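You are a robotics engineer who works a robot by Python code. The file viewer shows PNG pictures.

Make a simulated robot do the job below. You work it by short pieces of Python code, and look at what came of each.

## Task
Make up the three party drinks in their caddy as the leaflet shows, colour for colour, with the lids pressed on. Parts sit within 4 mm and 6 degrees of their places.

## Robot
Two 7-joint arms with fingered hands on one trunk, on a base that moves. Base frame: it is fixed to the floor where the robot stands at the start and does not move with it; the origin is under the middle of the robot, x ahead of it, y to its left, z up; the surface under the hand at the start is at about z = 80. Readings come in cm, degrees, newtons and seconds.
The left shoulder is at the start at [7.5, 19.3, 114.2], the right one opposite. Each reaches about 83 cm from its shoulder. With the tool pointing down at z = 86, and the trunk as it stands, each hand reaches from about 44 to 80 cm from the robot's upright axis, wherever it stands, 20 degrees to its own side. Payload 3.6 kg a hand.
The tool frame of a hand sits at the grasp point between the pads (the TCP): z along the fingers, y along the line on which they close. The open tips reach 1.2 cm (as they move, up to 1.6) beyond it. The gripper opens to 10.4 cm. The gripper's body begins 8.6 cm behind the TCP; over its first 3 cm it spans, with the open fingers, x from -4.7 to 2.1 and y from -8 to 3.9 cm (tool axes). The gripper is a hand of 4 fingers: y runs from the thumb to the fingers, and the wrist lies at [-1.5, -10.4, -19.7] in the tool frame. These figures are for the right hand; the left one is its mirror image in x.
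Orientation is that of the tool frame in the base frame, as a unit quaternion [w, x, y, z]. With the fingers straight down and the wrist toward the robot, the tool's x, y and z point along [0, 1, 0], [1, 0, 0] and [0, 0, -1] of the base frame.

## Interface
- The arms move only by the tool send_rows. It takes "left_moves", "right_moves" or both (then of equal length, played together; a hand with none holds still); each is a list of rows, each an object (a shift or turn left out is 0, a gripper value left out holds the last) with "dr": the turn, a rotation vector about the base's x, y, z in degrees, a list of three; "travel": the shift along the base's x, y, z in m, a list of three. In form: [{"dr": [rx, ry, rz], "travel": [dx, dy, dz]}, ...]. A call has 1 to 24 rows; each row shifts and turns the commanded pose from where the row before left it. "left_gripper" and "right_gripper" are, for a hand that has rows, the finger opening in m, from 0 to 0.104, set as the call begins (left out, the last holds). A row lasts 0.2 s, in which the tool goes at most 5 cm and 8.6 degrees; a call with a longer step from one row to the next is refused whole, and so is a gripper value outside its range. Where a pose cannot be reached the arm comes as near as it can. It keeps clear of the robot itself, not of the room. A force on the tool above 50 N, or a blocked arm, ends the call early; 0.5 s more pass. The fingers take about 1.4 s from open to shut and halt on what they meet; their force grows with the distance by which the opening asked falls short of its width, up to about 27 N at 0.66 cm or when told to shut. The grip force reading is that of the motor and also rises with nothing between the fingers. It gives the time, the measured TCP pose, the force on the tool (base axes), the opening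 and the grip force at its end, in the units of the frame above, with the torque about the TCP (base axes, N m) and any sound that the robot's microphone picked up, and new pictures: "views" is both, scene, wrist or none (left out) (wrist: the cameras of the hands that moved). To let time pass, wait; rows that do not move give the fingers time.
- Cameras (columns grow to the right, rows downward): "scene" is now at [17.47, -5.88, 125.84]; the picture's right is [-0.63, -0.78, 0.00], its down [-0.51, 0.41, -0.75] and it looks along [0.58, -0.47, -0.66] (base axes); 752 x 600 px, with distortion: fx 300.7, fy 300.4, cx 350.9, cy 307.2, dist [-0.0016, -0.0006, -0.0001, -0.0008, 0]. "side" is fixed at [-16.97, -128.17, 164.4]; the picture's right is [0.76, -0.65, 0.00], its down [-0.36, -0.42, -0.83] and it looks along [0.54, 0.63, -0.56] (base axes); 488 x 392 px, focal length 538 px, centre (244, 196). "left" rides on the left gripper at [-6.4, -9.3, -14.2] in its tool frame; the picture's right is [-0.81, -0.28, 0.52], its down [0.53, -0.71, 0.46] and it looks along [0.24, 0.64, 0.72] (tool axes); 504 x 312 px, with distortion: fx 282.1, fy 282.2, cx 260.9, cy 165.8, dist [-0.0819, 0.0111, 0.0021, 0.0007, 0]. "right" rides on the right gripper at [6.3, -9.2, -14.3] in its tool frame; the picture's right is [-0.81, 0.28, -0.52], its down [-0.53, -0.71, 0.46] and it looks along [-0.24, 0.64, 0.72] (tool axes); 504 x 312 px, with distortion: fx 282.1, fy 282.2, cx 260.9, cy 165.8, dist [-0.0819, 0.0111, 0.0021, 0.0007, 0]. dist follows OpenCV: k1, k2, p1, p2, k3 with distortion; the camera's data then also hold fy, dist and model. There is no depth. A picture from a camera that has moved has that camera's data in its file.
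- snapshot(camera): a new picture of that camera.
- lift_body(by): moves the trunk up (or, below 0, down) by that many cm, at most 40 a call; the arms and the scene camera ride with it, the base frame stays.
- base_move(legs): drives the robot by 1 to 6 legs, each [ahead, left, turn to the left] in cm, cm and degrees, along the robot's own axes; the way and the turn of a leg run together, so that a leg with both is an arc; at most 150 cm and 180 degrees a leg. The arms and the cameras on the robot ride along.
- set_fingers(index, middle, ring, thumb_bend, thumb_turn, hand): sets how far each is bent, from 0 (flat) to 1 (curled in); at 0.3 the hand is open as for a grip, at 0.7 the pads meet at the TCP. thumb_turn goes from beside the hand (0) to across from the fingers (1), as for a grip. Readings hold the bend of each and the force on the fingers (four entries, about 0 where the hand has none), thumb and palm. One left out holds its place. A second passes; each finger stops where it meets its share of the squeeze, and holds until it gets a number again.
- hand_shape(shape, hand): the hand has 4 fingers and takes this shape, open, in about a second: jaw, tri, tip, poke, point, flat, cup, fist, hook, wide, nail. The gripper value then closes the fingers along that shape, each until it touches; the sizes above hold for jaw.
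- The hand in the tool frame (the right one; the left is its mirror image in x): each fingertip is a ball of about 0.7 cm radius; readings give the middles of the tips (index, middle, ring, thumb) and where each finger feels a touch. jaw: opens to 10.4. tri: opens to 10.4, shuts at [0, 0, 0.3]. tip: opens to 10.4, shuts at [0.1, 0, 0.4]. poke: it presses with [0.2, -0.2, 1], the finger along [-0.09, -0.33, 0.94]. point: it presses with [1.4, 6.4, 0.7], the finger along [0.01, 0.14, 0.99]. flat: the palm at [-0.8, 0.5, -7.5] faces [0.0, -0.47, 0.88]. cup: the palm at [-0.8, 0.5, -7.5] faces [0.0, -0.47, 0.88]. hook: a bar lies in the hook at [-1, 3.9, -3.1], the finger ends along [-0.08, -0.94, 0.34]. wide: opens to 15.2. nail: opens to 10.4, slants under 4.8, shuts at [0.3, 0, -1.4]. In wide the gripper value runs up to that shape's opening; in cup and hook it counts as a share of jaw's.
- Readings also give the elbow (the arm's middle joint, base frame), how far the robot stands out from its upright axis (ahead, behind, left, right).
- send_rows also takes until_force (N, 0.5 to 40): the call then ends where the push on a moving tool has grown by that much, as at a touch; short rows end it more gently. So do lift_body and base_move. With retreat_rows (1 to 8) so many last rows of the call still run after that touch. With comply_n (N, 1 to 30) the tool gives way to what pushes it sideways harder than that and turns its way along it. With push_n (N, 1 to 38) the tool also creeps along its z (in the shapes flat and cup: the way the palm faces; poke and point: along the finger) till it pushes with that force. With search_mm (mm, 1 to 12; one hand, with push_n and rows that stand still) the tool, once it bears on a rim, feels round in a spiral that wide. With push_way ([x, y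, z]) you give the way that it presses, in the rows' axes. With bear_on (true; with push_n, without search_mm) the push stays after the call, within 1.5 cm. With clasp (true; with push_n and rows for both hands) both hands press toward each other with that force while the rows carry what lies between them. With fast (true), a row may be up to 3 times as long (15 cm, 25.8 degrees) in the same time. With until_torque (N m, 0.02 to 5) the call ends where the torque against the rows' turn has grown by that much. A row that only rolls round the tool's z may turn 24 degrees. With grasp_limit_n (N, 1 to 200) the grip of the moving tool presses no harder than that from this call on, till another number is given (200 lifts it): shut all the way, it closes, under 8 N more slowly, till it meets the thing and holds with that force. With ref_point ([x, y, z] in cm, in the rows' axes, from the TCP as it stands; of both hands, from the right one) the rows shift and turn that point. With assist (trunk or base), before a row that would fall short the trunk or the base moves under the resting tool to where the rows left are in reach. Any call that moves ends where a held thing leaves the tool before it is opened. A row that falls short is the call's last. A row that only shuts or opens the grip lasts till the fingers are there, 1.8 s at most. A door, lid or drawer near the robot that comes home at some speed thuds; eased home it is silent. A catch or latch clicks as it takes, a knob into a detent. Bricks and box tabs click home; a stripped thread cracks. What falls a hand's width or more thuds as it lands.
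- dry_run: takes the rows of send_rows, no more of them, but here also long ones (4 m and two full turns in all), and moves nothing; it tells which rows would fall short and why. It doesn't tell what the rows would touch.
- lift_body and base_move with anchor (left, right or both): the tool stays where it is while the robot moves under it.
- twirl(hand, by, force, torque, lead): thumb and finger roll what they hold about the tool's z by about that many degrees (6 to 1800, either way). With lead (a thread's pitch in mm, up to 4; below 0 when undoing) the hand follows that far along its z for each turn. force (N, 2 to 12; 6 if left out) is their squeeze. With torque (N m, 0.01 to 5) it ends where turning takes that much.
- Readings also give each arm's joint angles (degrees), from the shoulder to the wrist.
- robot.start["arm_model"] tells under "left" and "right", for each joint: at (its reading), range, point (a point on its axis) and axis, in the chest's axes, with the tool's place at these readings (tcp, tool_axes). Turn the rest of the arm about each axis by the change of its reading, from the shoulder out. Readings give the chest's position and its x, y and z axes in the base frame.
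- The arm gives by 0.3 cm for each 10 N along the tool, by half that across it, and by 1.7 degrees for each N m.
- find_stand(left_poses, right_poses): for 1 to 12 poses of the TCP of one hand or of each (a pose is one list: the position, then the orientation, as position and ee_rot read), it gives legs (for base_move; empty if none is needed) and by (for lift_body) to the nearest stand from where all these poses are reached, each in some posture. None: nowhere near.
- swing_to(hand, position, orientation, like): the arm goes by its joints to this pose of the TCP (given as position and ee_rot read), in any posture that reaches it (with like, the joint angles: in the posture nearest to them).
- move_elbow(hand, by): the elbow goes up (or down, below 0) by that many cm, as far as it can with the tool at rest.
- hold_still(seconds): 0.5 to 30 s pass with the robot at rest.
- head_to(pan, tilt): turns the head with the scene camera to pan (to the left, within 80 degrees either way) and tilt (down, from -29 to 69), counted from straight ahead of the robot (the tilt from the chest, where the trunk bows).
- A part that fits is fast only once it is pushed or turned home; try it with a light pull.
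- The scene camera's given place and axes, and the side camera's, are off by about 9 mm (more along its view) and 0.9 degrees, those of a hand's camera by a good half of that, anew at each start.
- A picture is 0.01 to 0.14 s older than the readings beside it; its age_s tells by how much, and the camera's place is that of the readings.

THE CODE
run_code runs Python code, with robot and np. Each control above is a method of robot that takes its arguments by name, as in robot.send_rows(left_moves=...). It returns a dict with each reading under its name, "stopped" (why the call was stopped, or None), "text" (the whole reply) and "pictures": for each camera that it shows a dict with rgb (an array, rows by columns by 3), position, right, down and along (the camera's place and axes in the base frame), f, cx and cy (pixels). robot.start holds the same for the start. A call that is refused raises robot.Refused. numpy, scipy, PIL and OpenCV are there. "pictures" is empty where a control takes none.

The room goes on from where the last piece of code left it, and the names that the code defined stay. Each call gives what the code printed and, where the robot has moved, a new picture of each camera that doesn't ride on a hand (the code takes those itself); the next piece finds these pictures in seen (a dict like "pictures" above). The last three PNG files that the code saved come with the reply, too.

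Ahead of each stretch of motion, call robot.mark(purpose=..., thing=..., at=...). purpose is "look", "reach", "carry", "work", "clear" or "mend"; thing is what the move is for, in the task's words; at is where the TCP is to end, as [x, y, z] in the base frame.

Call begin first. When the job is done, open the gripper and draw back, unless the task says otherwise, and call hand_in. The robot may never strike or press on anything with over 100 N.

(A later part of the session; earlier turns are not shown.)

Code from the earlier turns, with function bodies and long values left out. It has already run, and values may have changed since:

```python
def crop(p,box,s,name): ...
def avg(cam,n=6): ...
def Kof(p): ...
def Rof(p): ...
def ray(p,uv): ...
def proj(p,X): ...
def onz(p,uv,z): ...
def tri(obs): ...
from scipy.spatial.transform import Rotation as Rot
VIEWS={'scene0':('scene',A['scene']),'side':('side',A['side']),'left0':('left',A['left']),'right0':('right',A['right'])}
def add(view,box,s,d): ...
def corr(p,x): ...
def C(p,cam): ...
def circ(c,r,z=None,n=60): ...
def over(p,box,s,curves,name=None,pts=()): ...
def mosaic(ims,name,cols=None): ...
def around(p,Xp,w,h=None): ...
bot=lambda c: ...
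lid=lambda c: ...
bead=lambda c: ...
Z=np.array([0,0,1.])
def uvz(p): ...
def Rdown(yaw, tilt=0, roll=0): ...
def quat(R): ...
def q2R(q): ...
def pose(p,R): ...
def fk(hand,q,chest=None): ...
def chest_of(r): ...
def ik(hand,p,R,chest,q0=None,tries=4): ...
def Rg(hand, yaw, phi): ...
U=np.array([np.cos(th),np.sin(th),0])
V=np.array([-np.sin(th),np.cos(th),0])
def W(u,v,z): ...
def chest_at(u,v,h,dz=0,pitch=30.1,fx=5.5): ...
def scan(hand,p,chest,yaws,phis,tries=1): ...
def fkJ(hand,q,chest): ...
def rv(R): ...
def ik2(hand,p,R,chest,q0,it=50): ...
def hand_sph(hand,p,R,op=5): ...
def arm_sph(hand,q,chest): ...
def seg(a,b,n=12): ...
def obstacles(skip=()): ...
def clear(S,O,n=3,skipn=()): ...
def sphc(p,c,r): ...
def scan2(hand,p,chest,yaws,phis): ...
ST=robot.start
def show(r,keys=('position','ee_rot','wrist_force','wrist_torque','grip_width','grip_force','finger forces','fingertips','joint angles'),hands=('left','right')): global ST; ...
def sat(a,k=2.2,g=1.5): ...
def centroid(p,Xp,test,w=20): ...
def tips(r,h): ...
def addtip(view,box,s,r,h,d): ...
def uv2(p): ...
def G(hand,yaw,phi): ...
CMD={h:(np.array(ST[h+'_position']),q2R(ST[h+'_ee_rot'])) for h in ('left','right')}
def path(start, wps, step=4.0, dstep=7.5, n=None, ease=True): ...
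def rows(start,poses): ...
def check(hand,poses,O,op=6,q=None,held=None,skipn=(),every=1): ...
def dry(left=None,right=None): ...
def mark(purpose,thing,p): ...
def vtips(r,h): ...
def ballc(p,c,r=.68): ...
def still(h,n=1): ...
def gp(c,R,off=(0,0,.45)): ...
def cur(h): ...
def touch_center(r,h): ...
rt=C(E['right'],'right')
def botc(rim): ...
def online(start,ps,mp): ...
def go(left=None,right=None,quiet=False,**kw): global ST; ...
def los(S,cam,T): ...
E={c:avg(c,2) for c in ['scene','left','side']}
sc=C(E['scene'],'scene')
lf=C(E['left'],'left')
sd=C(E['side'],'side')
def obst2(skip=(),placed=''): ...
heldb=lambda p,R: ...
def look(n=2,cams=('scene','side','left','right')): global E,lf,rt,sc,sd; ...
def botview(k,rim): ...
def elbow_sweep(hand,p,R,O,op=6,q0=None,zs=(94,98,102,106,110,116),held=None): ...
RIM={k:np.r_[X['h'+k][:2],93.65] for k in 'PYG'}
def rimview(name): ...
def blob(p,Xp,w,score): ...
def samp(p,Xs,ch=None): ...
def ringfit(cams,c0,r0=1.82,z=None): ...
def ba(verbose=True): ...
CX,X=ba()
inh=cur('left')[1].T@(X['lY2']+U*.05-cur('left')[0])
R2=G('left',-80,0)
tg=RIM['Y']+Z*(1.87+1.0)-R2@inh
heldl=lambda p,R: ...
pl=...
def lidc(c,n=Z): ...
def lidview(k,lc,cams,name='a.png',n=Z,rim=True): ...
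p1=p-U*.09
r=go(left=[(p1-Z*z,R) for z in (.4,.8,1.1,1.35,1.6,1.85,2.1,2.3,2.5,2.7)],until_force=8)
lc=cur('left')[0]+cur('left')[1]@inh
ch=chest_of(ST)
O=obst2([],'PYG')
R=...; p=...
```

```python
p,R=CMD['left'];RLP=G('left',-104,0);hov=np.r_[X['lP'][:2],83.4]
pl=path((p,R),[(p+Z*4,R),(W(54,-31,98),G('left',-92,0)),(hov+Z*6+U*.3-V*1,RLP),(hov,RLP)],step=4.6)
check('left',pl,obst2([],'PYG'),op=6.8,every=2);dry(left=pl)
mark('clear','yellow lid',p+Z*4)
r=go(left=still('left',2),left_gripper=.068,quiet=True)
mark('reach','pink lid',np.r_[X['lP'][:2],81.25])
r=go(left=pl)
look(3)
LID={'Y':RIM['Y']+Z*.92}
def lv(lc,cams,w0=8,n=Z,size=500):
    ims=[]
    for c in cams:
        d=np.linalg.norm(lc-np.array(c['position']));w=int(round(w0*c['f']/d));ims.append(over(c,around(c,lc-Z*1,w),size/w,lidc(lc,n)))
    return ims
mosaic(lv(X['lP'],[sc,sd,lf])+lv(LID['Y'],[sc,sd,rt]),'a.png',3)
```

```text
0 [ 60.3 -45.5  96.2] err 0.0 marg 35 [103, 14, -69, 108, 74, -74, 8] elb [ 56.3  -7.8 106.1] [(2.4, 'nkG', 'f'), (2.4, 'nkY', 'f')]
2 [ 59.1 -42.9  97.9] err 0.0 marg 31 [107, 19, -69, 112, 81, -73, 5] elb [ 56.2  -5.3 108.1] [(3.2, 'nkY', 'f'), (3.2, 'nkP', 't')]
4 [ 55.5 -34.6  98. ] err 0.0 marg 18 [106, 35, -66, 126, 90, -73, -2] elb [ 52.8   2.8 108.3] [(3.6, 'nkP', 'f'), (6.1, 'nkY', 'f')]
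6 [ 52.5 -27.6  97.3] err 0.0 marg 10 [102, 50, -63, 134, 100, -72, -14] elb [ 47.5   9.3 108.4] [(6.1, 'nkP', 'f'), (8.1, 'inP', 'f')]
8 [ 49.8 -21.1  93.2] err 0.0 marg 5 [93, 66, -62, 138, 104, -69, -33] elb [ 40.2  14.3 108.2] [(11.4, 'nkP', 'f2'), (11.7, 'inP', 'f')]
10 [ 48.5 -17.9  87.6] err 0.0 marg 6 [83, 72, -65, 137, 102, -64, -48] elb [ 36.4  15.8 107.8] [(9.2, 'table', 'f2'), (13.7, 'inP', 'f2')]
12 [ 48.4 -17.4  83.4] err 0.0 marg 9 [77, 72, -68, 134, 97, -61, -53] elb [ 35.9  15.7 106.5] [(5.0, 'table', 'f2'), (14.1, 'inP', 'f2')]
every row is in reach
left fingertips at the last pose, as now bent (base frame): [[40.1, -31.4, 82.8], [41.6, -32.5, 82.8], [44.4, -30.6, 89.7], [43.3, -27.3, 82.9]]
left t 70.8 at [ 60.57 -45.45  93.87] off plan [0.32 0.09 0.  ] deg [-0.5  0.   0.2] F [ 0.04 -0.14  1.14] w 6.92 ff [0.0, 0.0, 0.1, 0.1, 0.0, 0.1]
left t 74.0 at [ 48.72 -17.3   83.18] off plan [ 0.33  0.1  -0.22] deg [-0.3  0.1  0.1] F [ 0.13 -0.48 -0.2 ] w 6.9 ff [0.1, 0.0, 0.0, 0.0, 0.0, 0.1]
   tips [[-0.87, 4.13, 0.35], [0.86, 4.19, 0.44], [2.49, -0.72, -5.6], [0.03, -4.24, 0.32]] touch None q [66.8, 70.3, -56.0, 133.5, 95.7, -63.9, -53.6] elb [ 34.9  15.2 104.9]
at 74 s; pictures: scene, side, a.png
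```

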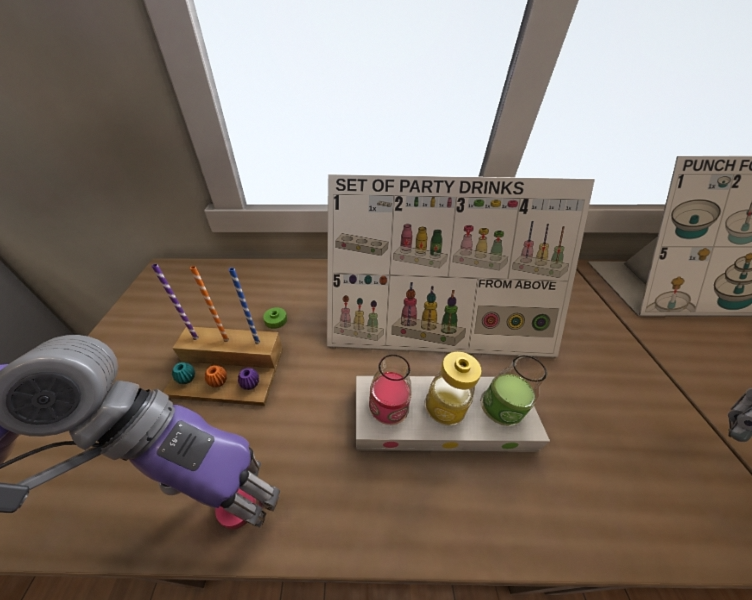

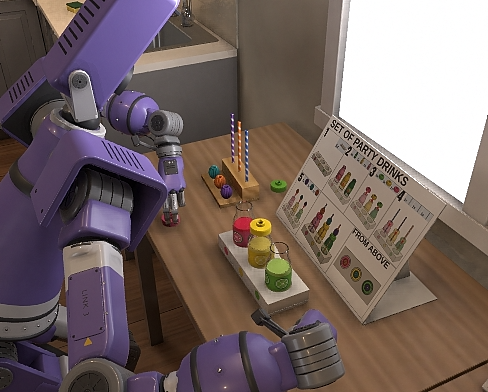

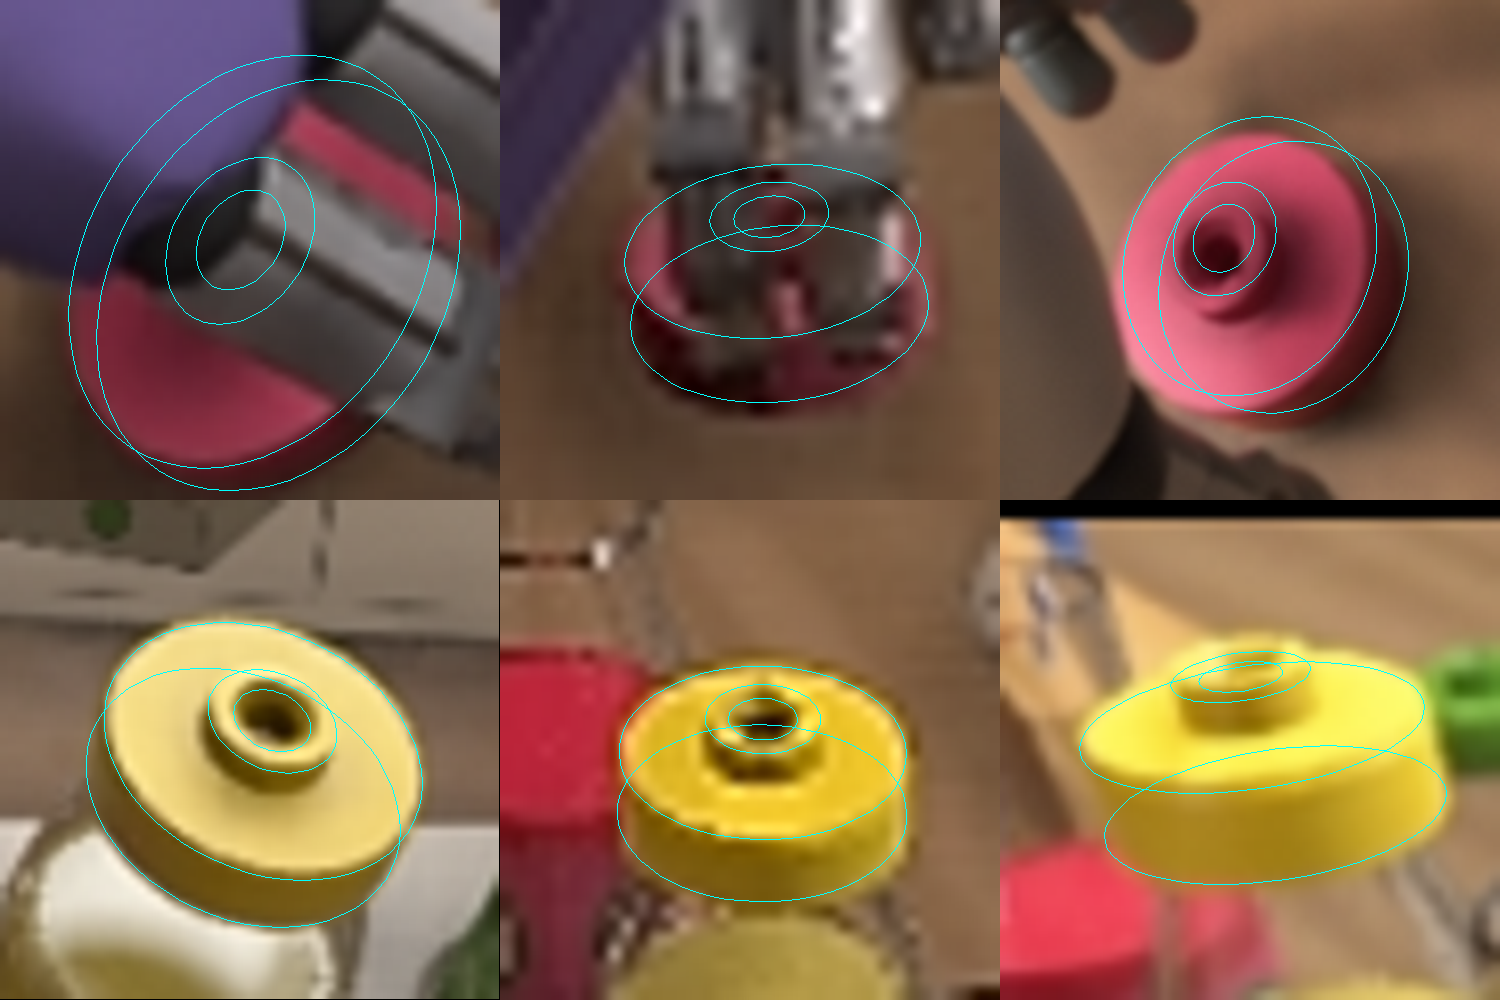

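```python
def resync(h,f=.8):
    p,R=CMD[h];d=cur(h)[0]-p;d[2]=0;CMD[h]=(p+f*d,R)
resync('left')
pg=np.r_[(X['lP']+V*.05)[:2],81.4]
r=go(left=path(CMD['left'],[(pg,RLP)],n=3),quiet=True)
r=go(left=still('left'),left_gripper=0.0,grasp_limit_n=22)
assert r['left_finger forces'][4]>8
inh=cur('left')[1].T@(X['lP']-cur('left')[0]);print(inh)
T=r['left_touch'];inh[1]=(inh[1]+((T[0][1]+T[1][1])/2+.12+T[3][1])/2)/2;print(inh)
p,R=CMD['left'];R2=G('left',-85,0)
tg=RIM['P']+Z*(1.95+1.0)-R2@inh
pl=path(CMD['left'],[(p+Z*5,R),(W(53,-25,95),G('left',-97,0)),(tg+Z*2.3+V*2.5-U*1.5,G('left',-87,0)),(tg,R2)],step=4.2)
check('left',pl,obst2([],'PYG'),op=4.2,held=heldl,every=2)
mark('carry','pink lid',tg)
r=go(left=pl)
look(4)
lc=cur('left')[0]+cur('left')[1]@inh;print(uv2(lc),uv2(RIM['P']))
def lidc(c,n=Z): 
    Rr=Rot.from_rotvec(np.cross(Z,n)).as_matrix()
    return [c+(Rr@(circ([0,0,-h],r)).T).T for h,r in ((0,.55),(0,.92),(.58,2.28),(1.95,2.35))]
lidview('P',lc,[sc,sd,lf,rt])
```

```text
left t 75.0 at [ 48.23 -17.25  81.23] off plan [-0.16  0.1  -0.17] deg [-0.4  0.1  0.1] F [1.17 0.64 3.4 ] w 6.89 ff [0.0, 1.6, 0.0, 0.1, 0.8, 0.0]
left t 75.7 at [ 48.2  -17.21  81.23] off plan [-0.19  0.13 -0.17] deg [-0.3  0.1 -0. ] F [0.08 0.24 2.41] w 5.76 ff [0.0, 1.1, 0.0, 0.0, 1.6, 0.0]
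   tips [[-0.83, 3.24, 0.4], [0.92, 3.41, 0.41], [2.49, -0.72, -5.6], [0.04, -3.8, 0.25]] touch [None, [1.19, 3.34, 1.26], None, [-0.33, -4.3, 1.27]] q [64.2, 69.9, -57.5, 132.5, 93.0, -61.8, -55.1] elb [ 34.3  15.4 104.1]
Traceback (most recent call last):
  File "code49", line 8, in <module>
    assert r['left_finger forces'][4]>8
           ^^^^^^^^^^^^^^^^^^^^^^^^^^^^
AssertionError
at 76 s; pictures: scene, side
```

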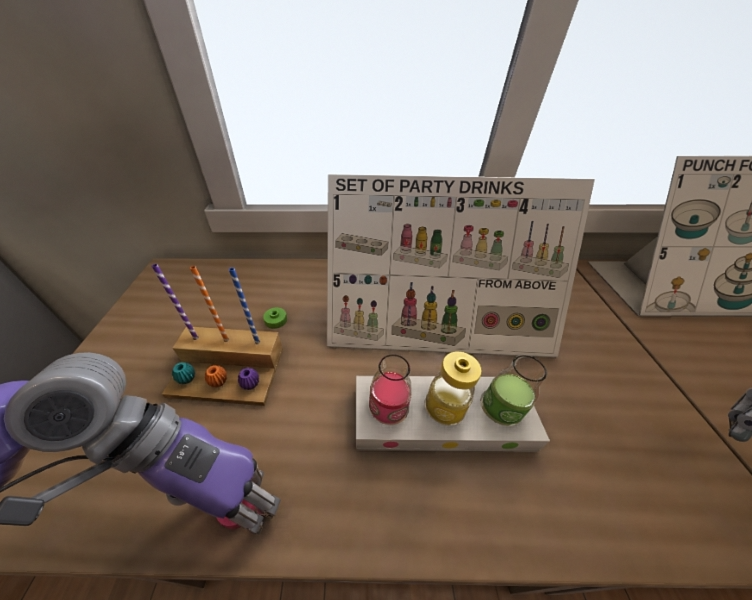

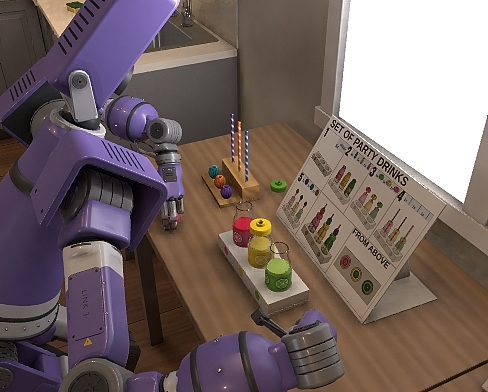

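```python
p,R=CMD['left'];p=p+Z*.22+U*.12
r=go(left=[(p,R)],left_gripper=0.0,grasp_limit_n=22,quiet=True)
r=go(left=still('left'),left_gripper=0.0,grasp_limit_n=22)
look(2,('left',))
def lidc(c,n=Z): 
    Rr=Rot.from_rotvec(np.cross(Z,n)).as_matrix()
    return [c+(Rr@(circ([0,0,-h],r)).T).T for h,r in ((0,.55),(0,.92),(.58,2.28),(1.95,2.35))]
mosaic(lv(X['lP'],[lf]),'a.png')
```

```text
left t 76.4 at [ 48.39 -17.37  81.37] off plan [-0.13 -0.03 -0.25] deg [-0.3  0.1 -0. ] F [ 0.   0.  -0.1] w 3.94 ff [1.2, 1.0, 0.0, 0.0, 2.3, 0.0]
left t 77.1 at [ 48.4  -17.36  81.37] off plan [-0.12 -0.01 -0.25] deg [-0.3  0.1 -0. ] F [-0.27 -0.07 -0.3 ] w 3.58 ff [8.1, 8.8, 0.0, 0.0, 16.2, 0.0]
   tips [[-0.9, 2.3, 0.44], [0.9, 2.39, 0.42], [2.51, -0.76, -6.02], [-0.01, -3.05, 0.28]] touch [[-0.62, 1.93, 0.37], [0.68, 1.99, 0.42], None, [0.03, -2.48, 0.29]] q [64.5, 69.7, -57.3, 132.5, 93.2, -62.2, -54.8] elb [ 34.8  14.8 103.7]
at 77 s; pictures: scene, side, a.png
```

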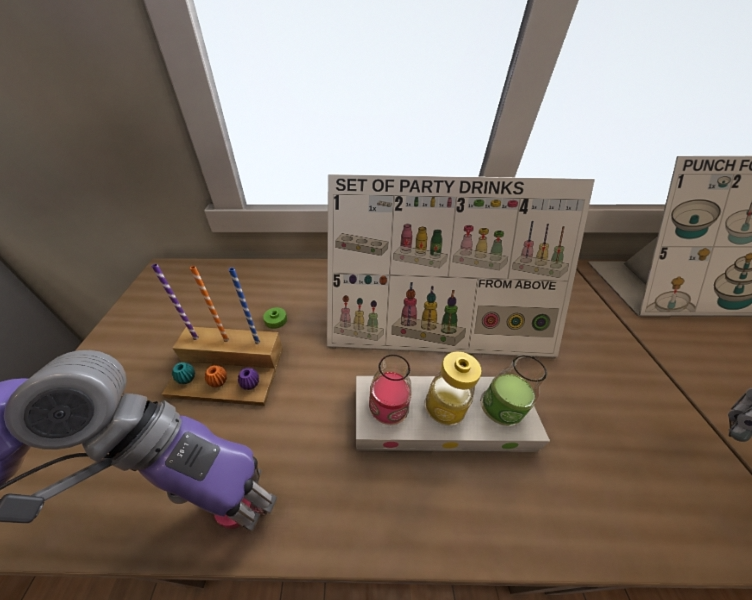

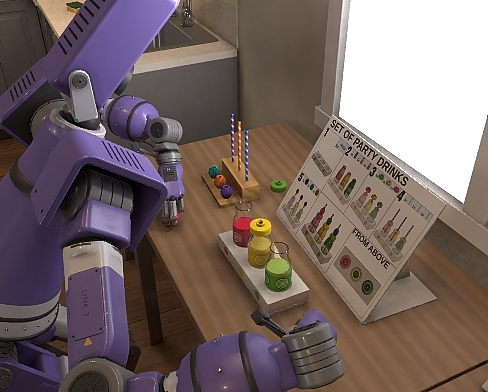

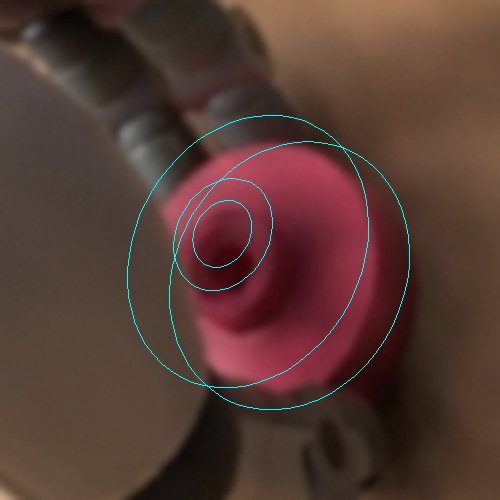

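```python
inh=np.array([0.02,-.25,-.55])
p,R=CMD['left'];R2=G('left',-85,0)
tg=RIM['P']+Z*(1.95+1.05)-R2@inh
pl=path(CMD['left'],[(p+Z*5,R),(W(52.5,-24,95),G('left',-99,0)),(tg+Z*2.3+V*2.5-U*1.5,G('left',-87,0)),(tg,R2)],step=4.2)
check('left',pl,obst2([],'PYG'),op=4.2,held=heldl,every=3);dry(left=pl)
mark('carry','pink lid',tg)
r=go(left=pl)
look(4)
lc=cur('left')[0]+cur('left')[1]@inh;print(uv2(lc),uv2(RIM['P']))
lidview('P',lc,[sc,sd,lf,rt])
```

```text
0 [ 48.5 -17.3  83.7] err 0.2 marg 9 [67, 70, -56, 134, 96, -64, -53] elb [ 35.   15.5 104.9] [(2.0, 'table', 'lid'), (14.2, 'sO', 'wrist')]
3 [ 51.2 -21.8  93.5] err 0.2 marg 8 [85, 60, -52, 135, 102, -75, -32] elb [ 41.5  12.9 105.3] [(10.5, 'nkP', 'f2'), (11.4, 'inP', 'f')]
6 [ 56.8 -31.3  97.8] err 0.2 marg 19 [101, 39, -61, 124, 94, -75, -10] elb [ 51.   5. 107.] [(3.6, 'nkP', 'f'), (6.3, 'inP', 'f')]
9 [ 60.4 -37.5  96. ] err 0.2 marg 29 [104, 29, -69, 115, 85, -71, -4] elb [ 5.410e+01 -1.000e-01  1.074e+02] [(1.0, 'nkP', 'lid'), (3.2, 'nkY', 'f')]
every row is in reach
left fingertips at the last pose, as now bent (base frame): [[46.7, -54.4, 95.4], [48.5, -54.8, 95.4], [50.6, -52.0, 101.8], [48.5, -49.4, 95.5]]
left t 79.7 at [ 60.1  -37.68  95.7 ] off plan [-0.33 -0.2  -0.3 ] deg [-0.2 -0.2 -0.2] F [-0.14 -0.97  0.1 ] w 3.35 ff [10.1, 10.9, 0.0, 0.1, 21.3, 0.0]
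   tips [[-0.91, 2.21, 0.47], [0.93, 2.4, 0.39], [2.56, -0.39, -6.59], [0.18, -2.99, 0.41]] touch [[-0.73, 1.86, 0.34], [0.77, 2.02, 0.29], None, [-0.02, -2.51, 0.29]] q [97.6, 26.4, -61.3, 115.7, 80.8, -77.2, -3.9] elb [ 53.7  -1.3 104.3]
[ 60.1  -37.43  96.25] [ 60.44 -37.22  93.55]
at 80 s; pictures: scene, side, a.png
```

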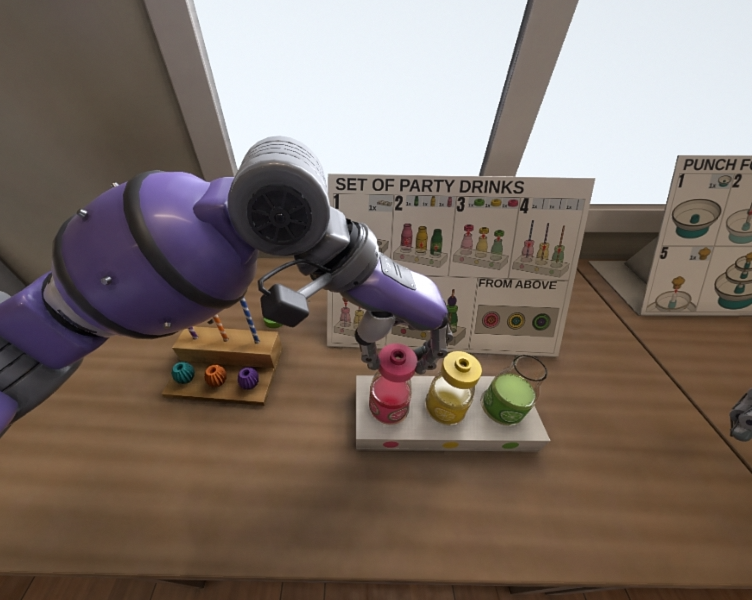

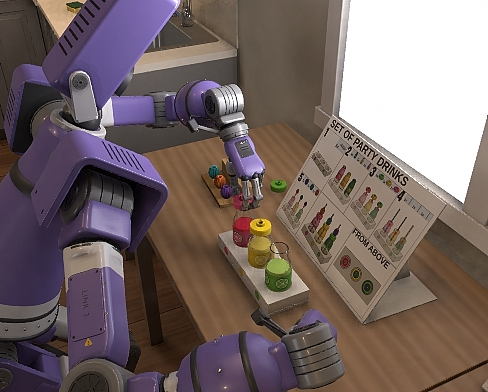

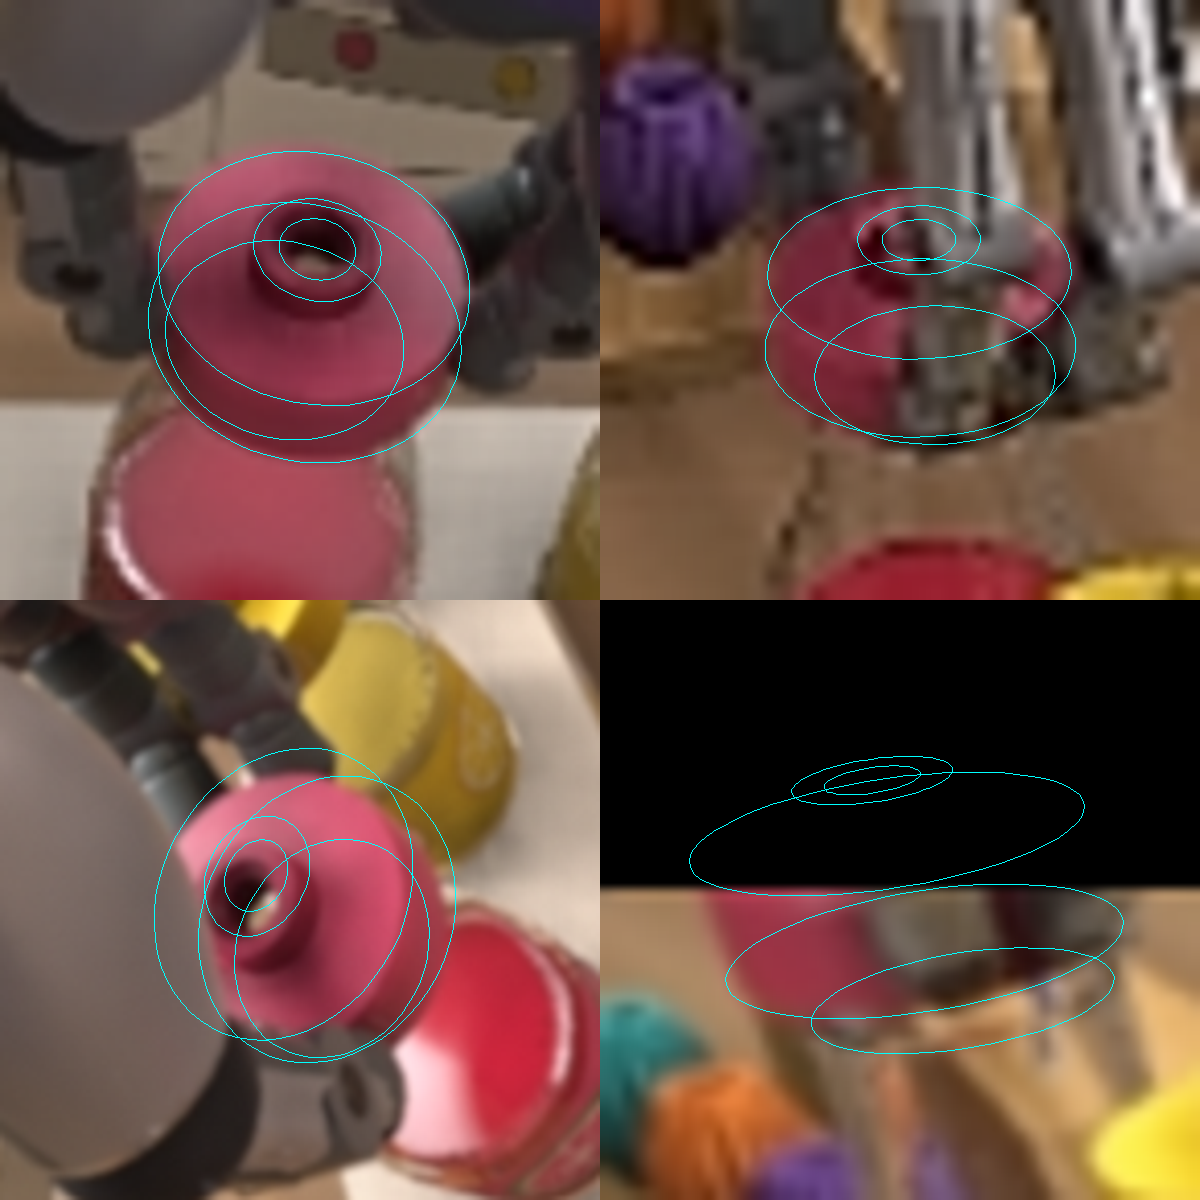

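```python
VIEWS.update({'left4':('left',E['left']),'scene4':('scene',E['scene'])});E4=(E,lc.copy(),cur('left'))
p,R=CMD['left'];p1=p+U*.32+V*.18
mark('work','pink lid',p1-Z*1.9)
r=go(left=[(p1-Z*z,R) for z in (.1,.45,.8,1.05,1.3,1.55,1.8,2.0,2.2,2.4)],until_force=8)
look(3)
lc=cur('left')[0]+cur('left')[1]@inh;print(uv2(lc),uv2(RIM['P']))
lidview('P',lc,[sc,sd,lf,rt],rim=False)
```

```text
left t 82.3 at [ 60.54 -37.52  93.81] off plan [-0.22 -0.22  0.21] deg [-0.3 -0.3 -0.2] F [ 0.59 -0.25  2.5 ] w 3.38 ff [10.7, 11.8, 0.0, 0.0, 22.8, 0.0]
   tips [[-0.91, 2.21, 0.47], [1.01, 2.35, 0.3], [2.56, -0.39, -6.59], [0.08, -3.03, 0.35]] touch [[-0.7, 1.78, 0.39], [0.79, 1.95, 0.31], None, [0.12, -2.48, 0.32]] q [95.4, 26.9, -62.3, 115.0, 79.0, -75.7, -5.9] elb [ 53.2  -1.1 103.2]
   ["stopped in row 10 (left hand): the force on the tool changed by as much as was asked; the commanded pose now lies on the row's line, as far along as the tool got"]
[ 60.53 -37.26  94.36] [ 60.44 -37.22  93.55]
at 82 s; pictures: scene, side, a.png
```

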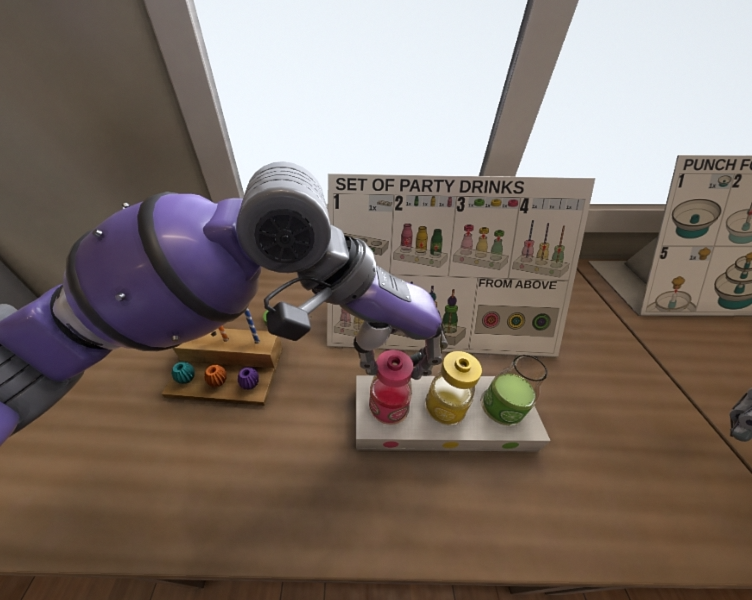

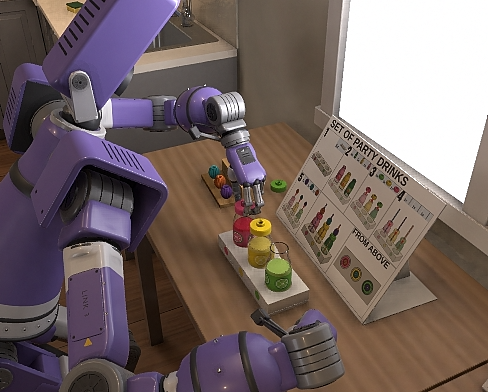

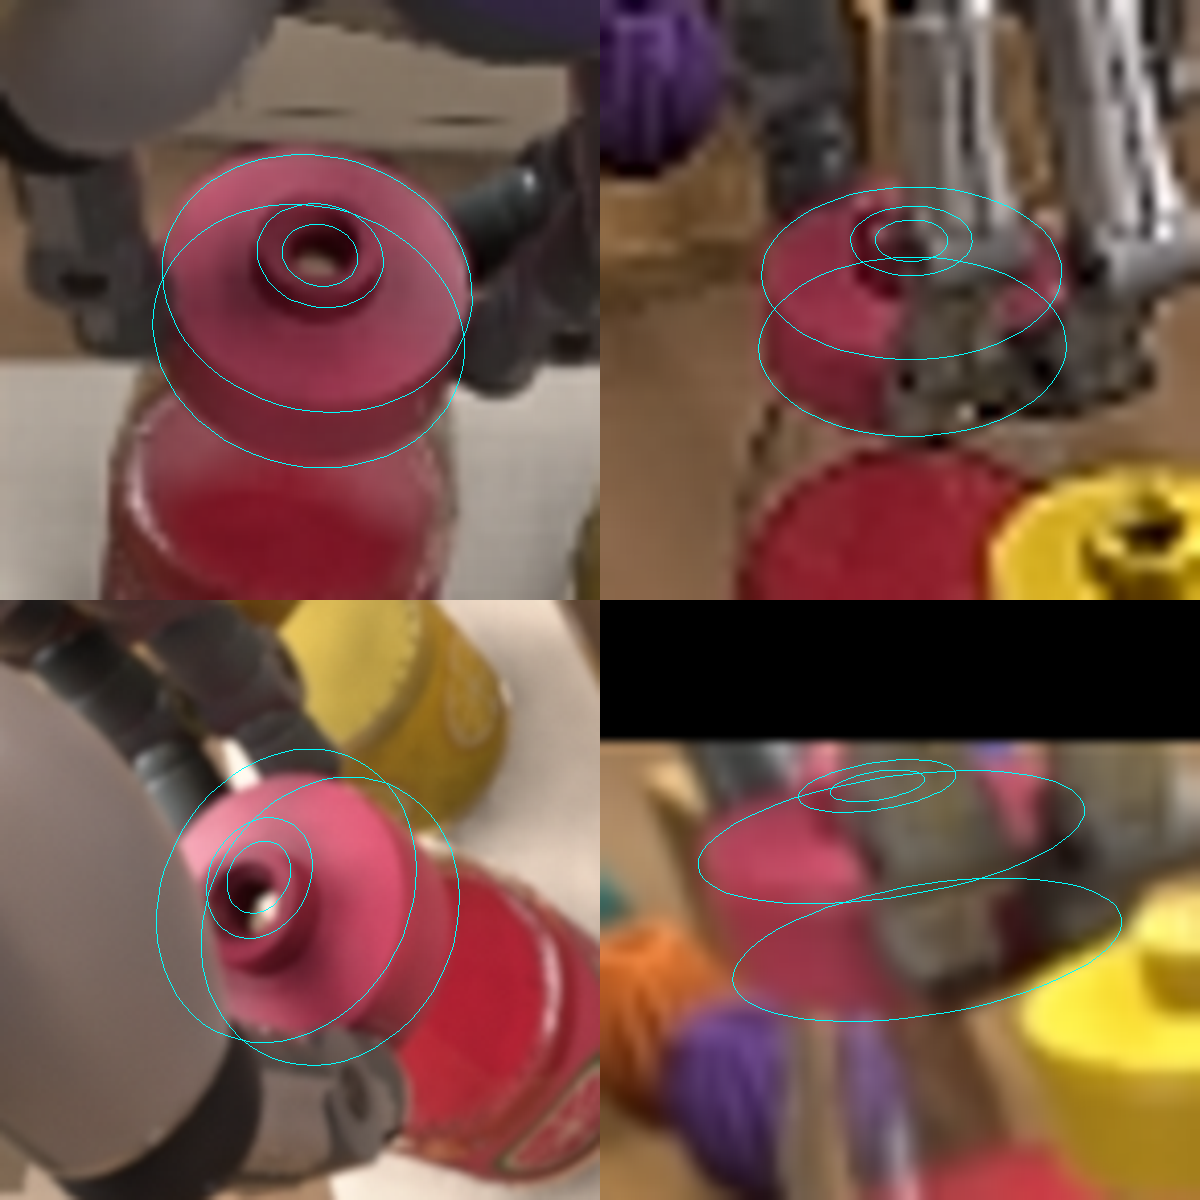

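```python
p,R=CMD['left']
r=go(left=[(p-Z*z,R) for z in (.15,.3,.42,.54,.66,.78)],until_force=14)
print(r['text'].split('\n')[-3:])
```

```text
left t 83.6 at [ 60.49 -37.5   93.83] off plan [-0.27 -0.2   0.8 ] deg [-0.6 -0.3  0.1] F [-0.11  0.39 11.8 ] w 3.38 ff [13.9, 13.2, 0.0, 0.0, 23.4, 0.1]
   tips [[-0.91, 2.21, 0.47], [0.85, 2.4, 0.45], [2.56, -0.39, -6.59], [0.08, -3.03, 0.35]] touch [[-0.73, 1.9, 0.42], [0.68, 1.97, 0.24], None, [0.15, -2.44, 0.24]] q [95.2, 27.0, -62.2, 115.0, 78.9, -75.4, -6.1] elb [ 53.   -0.9 103.1]
   ['heard: snap']
['chest axes: [[0.8358, -0.2205, -0.5029], [0.255, 0.9669, 0.0], [0.4863, -0.1282, 0.8644]]', 'head pan, tilt: [-0.1, 44.9]', 'heard: snap']
at 84 s; pictures: scene, side
```

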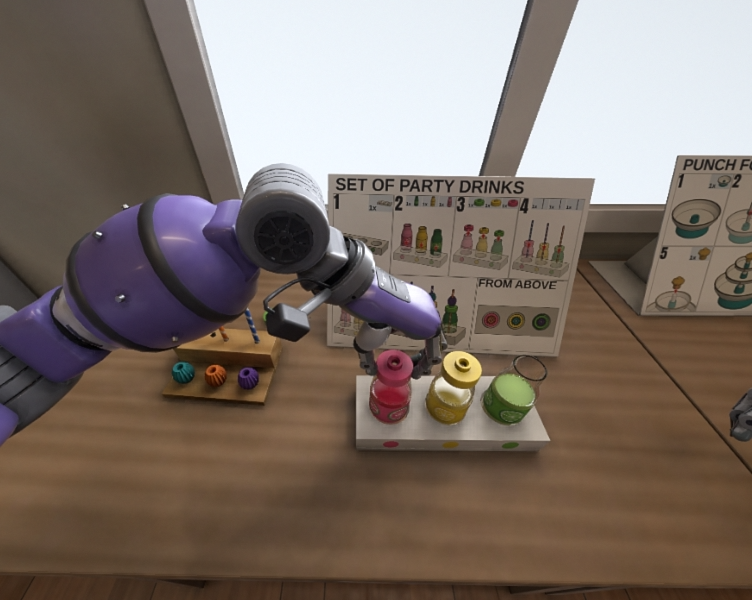

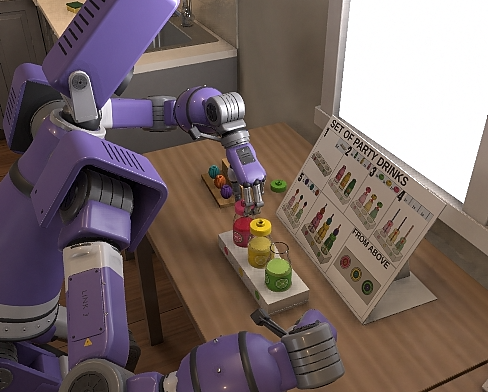

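```python
RRG=G('right',61,0);hovG=np.r_[X['lG'][:2],84.0]
pr=path(CMD['right'],[(W(56,-68,101),G('right',28,24)),(W(68,-42,104),G('right',42,12)),(W(79.5,-20,103),G('right',58,1)),(hovG+Z*10,RRG),(hovG,RRG)],step=4.8)
print(len(pr));dry(right=pr[:24]);q=check('right',pr,obst2([],'PYG'),op=6.5,every=2)
```

```text
22
right hand would fall short: row 14, 15, 16, 17, 18 (row 14: joint 2 at its end (1 is at the shoulder); short by 4.2 cm and 3.0 degrees; the last pose is in reach with the trunk moved by -10.0 cm; with assist the robot looks for a place from which the rows are in reach)
right fingertips at the last pose, as now bent (base frame): [[76.0, -33.7, 83.8], [77.3, -35.0, 83.8], [75.3, -39.4, 89.7], [71.3, -39.9, 83.8]]
0 [ 51.  -74.9  94.2] err 0.0 marg 26 [-13, 61, 60, 102, 115, -88, -22] elb [ 19.6 -80.5 103.6] [(14.1, 'table', 'f2'), (17.0, 'inG', 'f')]
2 [ 54.9 -69.8 100.1] err 0.0 marg 31 [-11, 71, 61, 110, 116, -83, -11] elb [ 23.  -82.1 107.1] [(12.8, 'nkG', 'f'), (14.5, 'inG', 'f')]
4 [ 58.5 -63.4 102.1] err 0.0 marg 28 [-7, 81, 54, 115, 116, -73, -3] elb [ 27.1 -83.  111. ] [(9.1, 'nkG', 'f'), (11.7, 'inG', 'f')]
6 [ 61.9 -55.8 103.2] err 0.0 marg 25 [-8, 98, 48, 119, 118, -58, 2] elb [ 32.7 -82.3 117.8] [(8.8, 'nkG', 'f'), (10.8, 'nkY', 'f')]
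8 [ 65.4 -47.7 103.9] err 0.0 marg 26 [-16, 116, 53, 117, 117, -47, 9] elb [ 39.7 -78.6 123.7] [(9.3, 'nkG', 't'), (9.6, 'nkY', 't')]
10 [ 69.1 -39.9 104. ] err 0.0 marg 16 [-28, 131, 66, 110, 111, -45, 15] elb [ 46.8 -73.4 124.8] [(10.3, 'nkY', 't'), (10.6, 'leaf', 'f')]
12 [ 73.5 -31.5 103.8] err 0.0 marg 0 [-45, 146, 86, 96, 100, -55, 17] elb [ 53.7 -66.4 120.8] [(7.2, 'leaf', 'f'), (12.5, 'sB', 'f')]
14 [ 77.6 -23.8 103.4] err 15.0 marg 0 [-49, 147, 90, 85, 95, -55, 13] elb [ 54.3 -66.  118.9] [(6.3, 'leaf', 'f'), (8.5, 'sB', 'f')]
16 [ 80.2 -18.5 101.7] err 24.9 marg 0 [-52, 147, 90, 81, 91, -52, 10] elb [ 54.5 -66.  117.7] [(8.0, 'sB', 't'), (8.4, 'leaf', 't')]
18 [ 81.2 -16.   92.9] err 29.8 marg 0 [-62, 147, 90, 80, 80, -47, 10] elb [ 54.8 -66.  112.8] [(6.1, 'sB', 'thb'), (6.9, 'leaf', 'palm')]
20 [ 81.2 -16.   85.5] err 31.3 marg 0 [-66, 147, 85, 79, 76, -41, 11] elb [ 54.6 -66.  110.7] [(2.7, 'sB', 'cam'), (4.3, 'leaf', 'j7')]
21 [ 81.2 -16.   84. ] err 31.9 marg 0 [-66, 147, 83, 78, 75, -39, 12] elb [ 54.6 -66.  110.6] [(2.7, 'sB', 'cam'), (3.7, 'leaf', 'j7')]
at 84 s; pictures: scene, side
```

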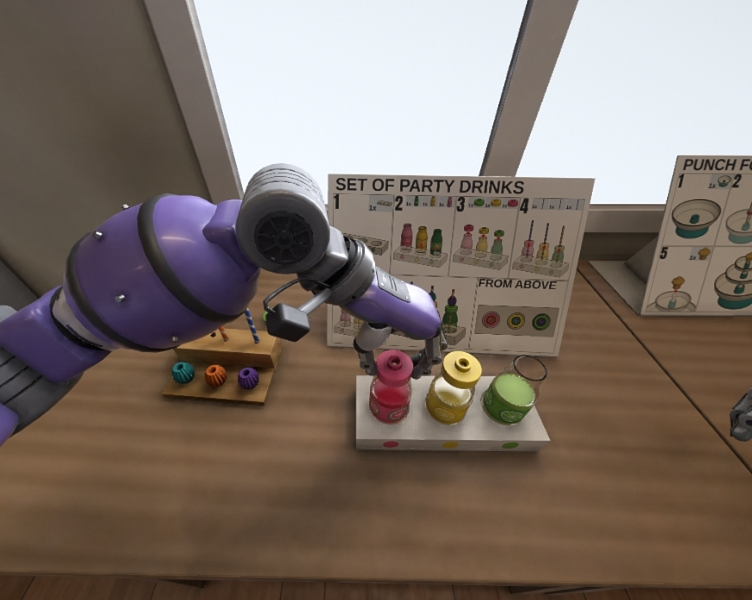

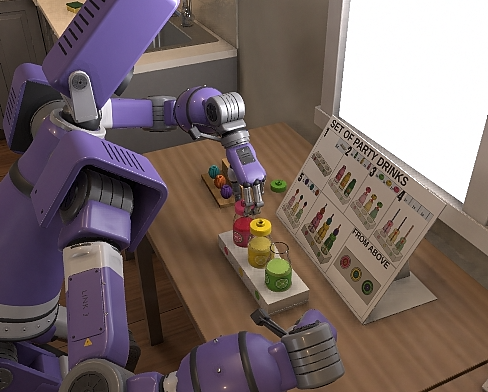

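```python
O=obst2([],'PYG')
def sim(hand,poses,q=None,it=8):
    ch=chest_of(ST);q=ST[hand+'_joint angles'] if q is None else q;E_=[];Q=[];cl=[]
    for p,R in poses:
        q,e,m=ik2(hand,p,R,ch,q,it=it);E_.append(e);Q.append(q)
    return np.array(Q),max(E_)
cands={}
for nm,via in {'a':[(W(66,-72,90),G('right',20,30)),(W(68,-62,101),G('right',25,30))],
 'b':[(W(62,-70,92),G('right',0,45)),(W(64,-58,101),G('right',10,40))],
 'c':[(W(64,-68,96),G('right',-10,50)),(W(70,-52,102),G('right',5,45))],
 'd':[(W(58,-70,98),G('right',0,65)),(W(66,-50,104),G('right',0,65))],
 'e':[(W(60,-68,98),G('right',-15,30)),(W(68,-52,102),G('right',-5,20))],
 'f':[(W(66,-72,96),G('right',10,60)),(W(72,-52,103),G('right',15,55))],
 'g':[(W(50,-62,88),G('right',10,45)),(W(58,-50,102),G('right',10,45))]}.items():
    pr=path(CMD['right'],via+[(W(75,-32,104),G('right',35,20)),(W(80,-19,103),G('right',58,1)),(hovG+Z*10,RRG),(hovG,RRG)],step=4.8)
    Q,e=sim('right',pr);cands[nm]=pr
    sub=pr[::2]+[pr[-1]] if len(pr)>24 else pr
    t=robot.dry_run(right_moves=rows(CMD['right'],sub))['text'].split('\n')[0]
    print(nm,len(pr),'%.1f'%e,np.round(Q[len(Q)//3]),np.round(Q[-1]),t[:110])
```

```text
a 29 0.0 [ 72.  66. -19. 100. 102. -80.   8.] [ 98.  -7. -64.  45.  64. -58. -17.] right hand would fall short: row 14, 15, 16 (row 14: the arm would meet the other arm; short by 0.6 cm and 0.0
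b 26 31.9 [ 25.  83.  13. 118. 111. -53.  24.] [-66. 147.  83.  78.  75. -39.  12.] right hand would fall short: row 13, 14 (row 13: the arm would meet the other arm; short by 3.2 cm and 0.0 deg
c 26 0.0 [ 30.  79.   6. 114. 104. -47.  34.] [100.  -7. -67.  44.  68. -56. -17.] right hand would fall short: row 13, 14 (row 13: the arm would meet the other arm; short by 2.6 cm and 0.0 deg
d 32 0.0 [ 14.  63.  27. 120. 113. -51.  33.] [100.  -6. -68.  44.  69. -56. -17.] right hand would fall short: row 16, 17 (row 16: the arm would meet the other arm; short by 3.2 cm and 0.0 deg
e 27 31.9 [  2. 102.  33. 130.  78. -50.  70.] [-66. 147.  83.  78.  75. -39.  12.] right hand would fall short: row 14, 15 (row 14: the arm would meet the other arm; short by 4.7 cm and 0.0 deg
f 28 0.0 [ 64.  65. -18.  94. 118. -65.  15.] [101.  -6. -69.  44.  70. -55. -16.] right hand would fall short: row 14, 15 (row 14: the arm would meet the other arm; short by 2.9 cm and 0.0 deg
g 26 0.0 [ 19.  66.  26. 137.  97. -63.  44.] [100.  -6. -68.  44.  69. -56. -17.] right hand would fall short: row 13, 14 (row 13: the arm would meet the other arm; short by 3.2 cm and 0.0 deg
at 84 s; pictures: scene, side
```

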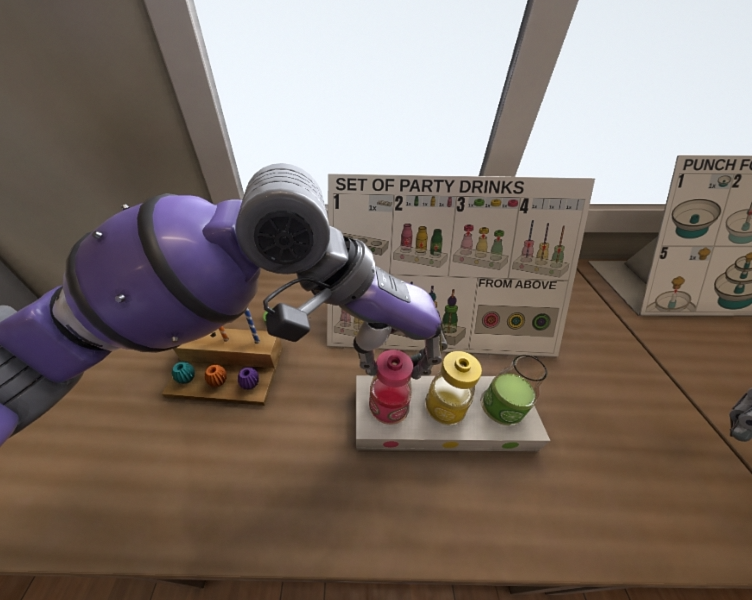

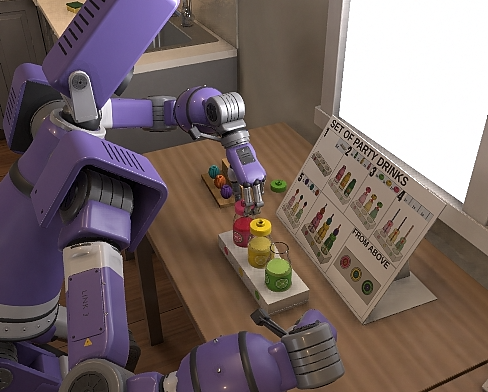

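```python
p,R=CMD['left'];p0=p+Z*.75
PARK_L=(W(64,3,107),G('left',-55,0))
pl=path((p0,R),[(p0+Z*5,R),(W(60.5,-22,104),G('left',-74,0)),PARK_L],step=4.6)
pr=path(CMD['right'],[(W(65,-73,90),G('right',20,30)),(W(67,-65,99.5),G('right',24,30))],n=len(pl))
check('left',pl,O,op=6.8,every=3);check('right',pr,O,op=6.5,every=3)
mark('clear','pink lid',PARK_L[0])
r=go(left=[(p0,R)]*3,left_gripper=.062,quiet=True)
mark('reach','green lid',np.r_[X['lG'][:2],81.35])
r=go(left=pl,right=pr,right_gripper=.066)
pr=path(CMD['right'],[(W(69,-56,102.5),G('right',26,30)),(W(75,-34,104),G('right',37,18)),(W(80,-19.5,103),G('right',58,1)),(hovG+Z*10,RRG),(hovG,RRG)],step=4.8)
print(len(pr));dry(right=pr[:24]);q=check('right',pr,O,op=6.5,every=2)
```

```text
0 [ 60.8 -37.3  95.9] err 0.0 marg 29 [99, 27, -63, 114, 83, -76, -5] elb [ 53.7  -0.9 104.9] [(2.2, 'nkP', 'f'), (2.2, 'nkY', 'f')]
3 [ 60.6 -31.8 102.1] err 0.0 marg 25 [109, 38, -61, 119, 93, -77, -1] elb [ 52.2   4.  110.2] [(7.3, 'nkP', 'f'), (9.8, 'inP', 'f')]
6 [ 60.6 -19.2 104.5] err 0.0 marg 21 [109, 60, -56, 122, 105, -77, -10] elb [ 43.7  12.8 112.2] [(9.4, 'sB', 'f'), (13.1, 'sO', 't')]
9 [ 61.7  -8.4 106.2] err 0.0 marg 29 [108, 74, -52, 115, 112, -80, -21] elb [ 36.8  16.3 113.5] [(7.2, 'sO', 'f'), (8.2, 'sB', 'f')]
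12 [ 63.7   1.7 107. ] err 0.0 marg 30 [108, 80, -52, 101, 114, -85, -32] elb [ 33.7  17.2 114.1] [(7.9, 'sP', 'f'), (10.9, 'sO', 'f')]
13 [ 64.   3. 107.] err 0.0 marg 29 [108, 80, -52, 98, 114, -85, -34] elb [ 33.6  17.2 114.2] [(8.5, 'sP', 'f'), (11.7, 'sO', 'f')]
0 [ 51.6 -76.   92. ] err 0.0 marg 27 [-10, 61, 55, 98, 114, -87, -26] elb [ 20.1 -80.4 103. ] [(11.7, 'table', 'f2'), (17.4, 'inG', 'f')]
3 [ 59.8 -75.1  90.3] err 0.0 marg 40 [6, 73, 29, 88, 116, -75, -26] elb [ 26.4 -82.  105.7] [(10.1, 'table', 'f2'), (12.1, 'leaf', 'f')]
6 [ 64.7 -73.3  90. ] err 0.0 marg 42 [32, 73, 4, 84, 113, -72, -21] elb [ 30.4 -81.6 105. ] [(7.4, 'leaf', 'f'), (9.7, 'table', 'f2')]
9 [ 66.3 -70.2  92.4] err 0.0 marg 40 [42, 70, 0, 88, 108, -75, -14] elb [ 32.3 -81.1 104.2] [(5.9, 'leaf', 'f'), (12.2, 'table', 'f2')]
12 [ 67.  -65.6  98.6] err 0.0 marg 37 [56, 71, -8, 95, 107, -78, -3] elb [ 34.4 -81.1 105.8] [(8.0, 'leaf', 'f2'), (11.8, 'nkG', 't')]
13 [ 67.  -65.   99.5] err 0.0 marg 37 [58, 72, -9, 96, 108, -78, -1] elb [ 34.6 -81.1 106.2] [(8.5, 'leaf', 'f2'), (11.6, 'nkG', 't')]
left t 84.7 at [ 60.34 -37.4   93.92] off plan [-0.42 -0.1   0.14] deg [-0.2 -0.2 -0.2] F [ 0.14 -0.73  0.24] w 5.77 ff [0.1, 0.1, 0.1, 0.0, 0.0, 0.0]
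left t 88.1 at [ 63.81   3.05 107.15] off plan [-0.19  0.05  0.15] deg [-0.2 -0.2  0.1] F [-0.65 -0.28  0.7 ] w 6.18 ff [0.0, 0.0, 0.0, 0.0, 0.0, 0.0]
   tips [[-0.87, 3.95, 0.45], [0.9, 3.94, 0.41], [2.5, -0.69, -5.56], [0.03, -3.88, 0.31]] touch None q [92.7, 77.9, -32.8, 99.0, 110.5, -89.5, -31.8] elb [ 34.2  17.  112. ]
right t 88.1 at [ 66.8  -64.99  99.53] off plan [-0.2   0.01  0.03] deg [-0.   0.2 -0.3] F [ 0.23 -0.46 -0.7 ] w 6.52 ff [0.0, 0.0, 0.0, 0.0, 0.1, 0.1]
   tips [[1.02, 4.04, 0.32], [-0.94, 3.97, 0.3], [-2.48, -0.78, -5.63], [0.01, -4.12, 0.3]] touch None q [60.7, 74.8, -13.8, 95.9, 111.0, -75.5, -1.7] elb [ 34.4 -81.6 107.8]
18
every row is in reach
right fingertips at the last pose, as now bent (base frame): [[76.2, -33.6, 83.8], [77.4, -34.9, 83.8], [75.3, -39.4, 89.8], [71.1, -40.0, 83.9]]
0 [ 67.4 -63.1 100.3] err 0.0 marg 38 [65, 72, -16, 98, 108, -76, 2] elb [ 35.4 -81.2 106.9] [(8.6, 'leaf', 'f2'), (10.6, 'nkG', 't')]
2 [ 69.2 -55.3 102.6] err 0.0 marg 36 [80, 63, -27, 103, 101, -78, 14] elb [ 40.5 -79.  105.9] [(8.6, 'leaf', 'f2'), (8.8, 'nkG', 't')]
4 [ 71.3 -47.1 103.4] err 0.0 marg 36 [93, 53, -39, 104, 92, -78, 22] elb [ 46.4 -75.3 106.4] [(7.7, 'leaf', 'f2'), (10.5, 'nkY', 't')]
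6 [ 73.5 -38.9 103.9] err 0.0 marg 37 [104, 41, -51, 99, 85, -78, 26] elb [ 51.8 -70.1 108.2] [(6.5, 'leaf', 'f'), (12.4, 'nkP', 't')]
8 [ 75.9 -31.2 104. ] err 0.0 marg 39 [111, 27, -60, 89, 81, -76, 22] elb [ 55.8 -63.6 110.5] [(4.9, 'leaf', 'f'), (12.6, 'nkG', 'elbow')]
10 [ 78.6 -23.4 103.6] err 0.0 marg 35 [117, 12, -65, 73, 79, -73, 9] elb [ 58.1 -55.5 112.9] [(5.9, 'leaf', 'f'), (9.4, 'sB', 'f')]
12 [ 80.4 -18.2 101.8] err 0.0 marg 23 [119, 1, -69, 57, 80, -70, -4] elb [ 58.2 -49.1 113.8] [(8.1, 'sB', 't'), (8.4, 'leaf', 't')]
14 [ 81.2 -16.   92.8] err 0.0 marg 19 [112, -3, -74, 50, 79, -61, -10] elb [ 57.6 -46.8 109.9] [(6.1, 'sB', 'thb'), (6.8, 'leaf', 'palm')]
16 [ 81.2 -16.   85.5] err 0.0 marg 18 [105, -4, -77, 47, 77, -54, -14] elb [ 56.9 -46.2 106.3] [(2.7, 'sB', 'cam'), (4.3, 'leaf', 'j7')]
17 [ 81.2 -16.   84. ] err 0.0 marg 18 [104, -5, -78, 45, 78, -52, -15] elb [ 56.7 -45.9 105.7] [(2.7, 'sB', 'cam'), (3.7, 'leaf', 'j7')]
at 88 s; pictures: scene, side
```

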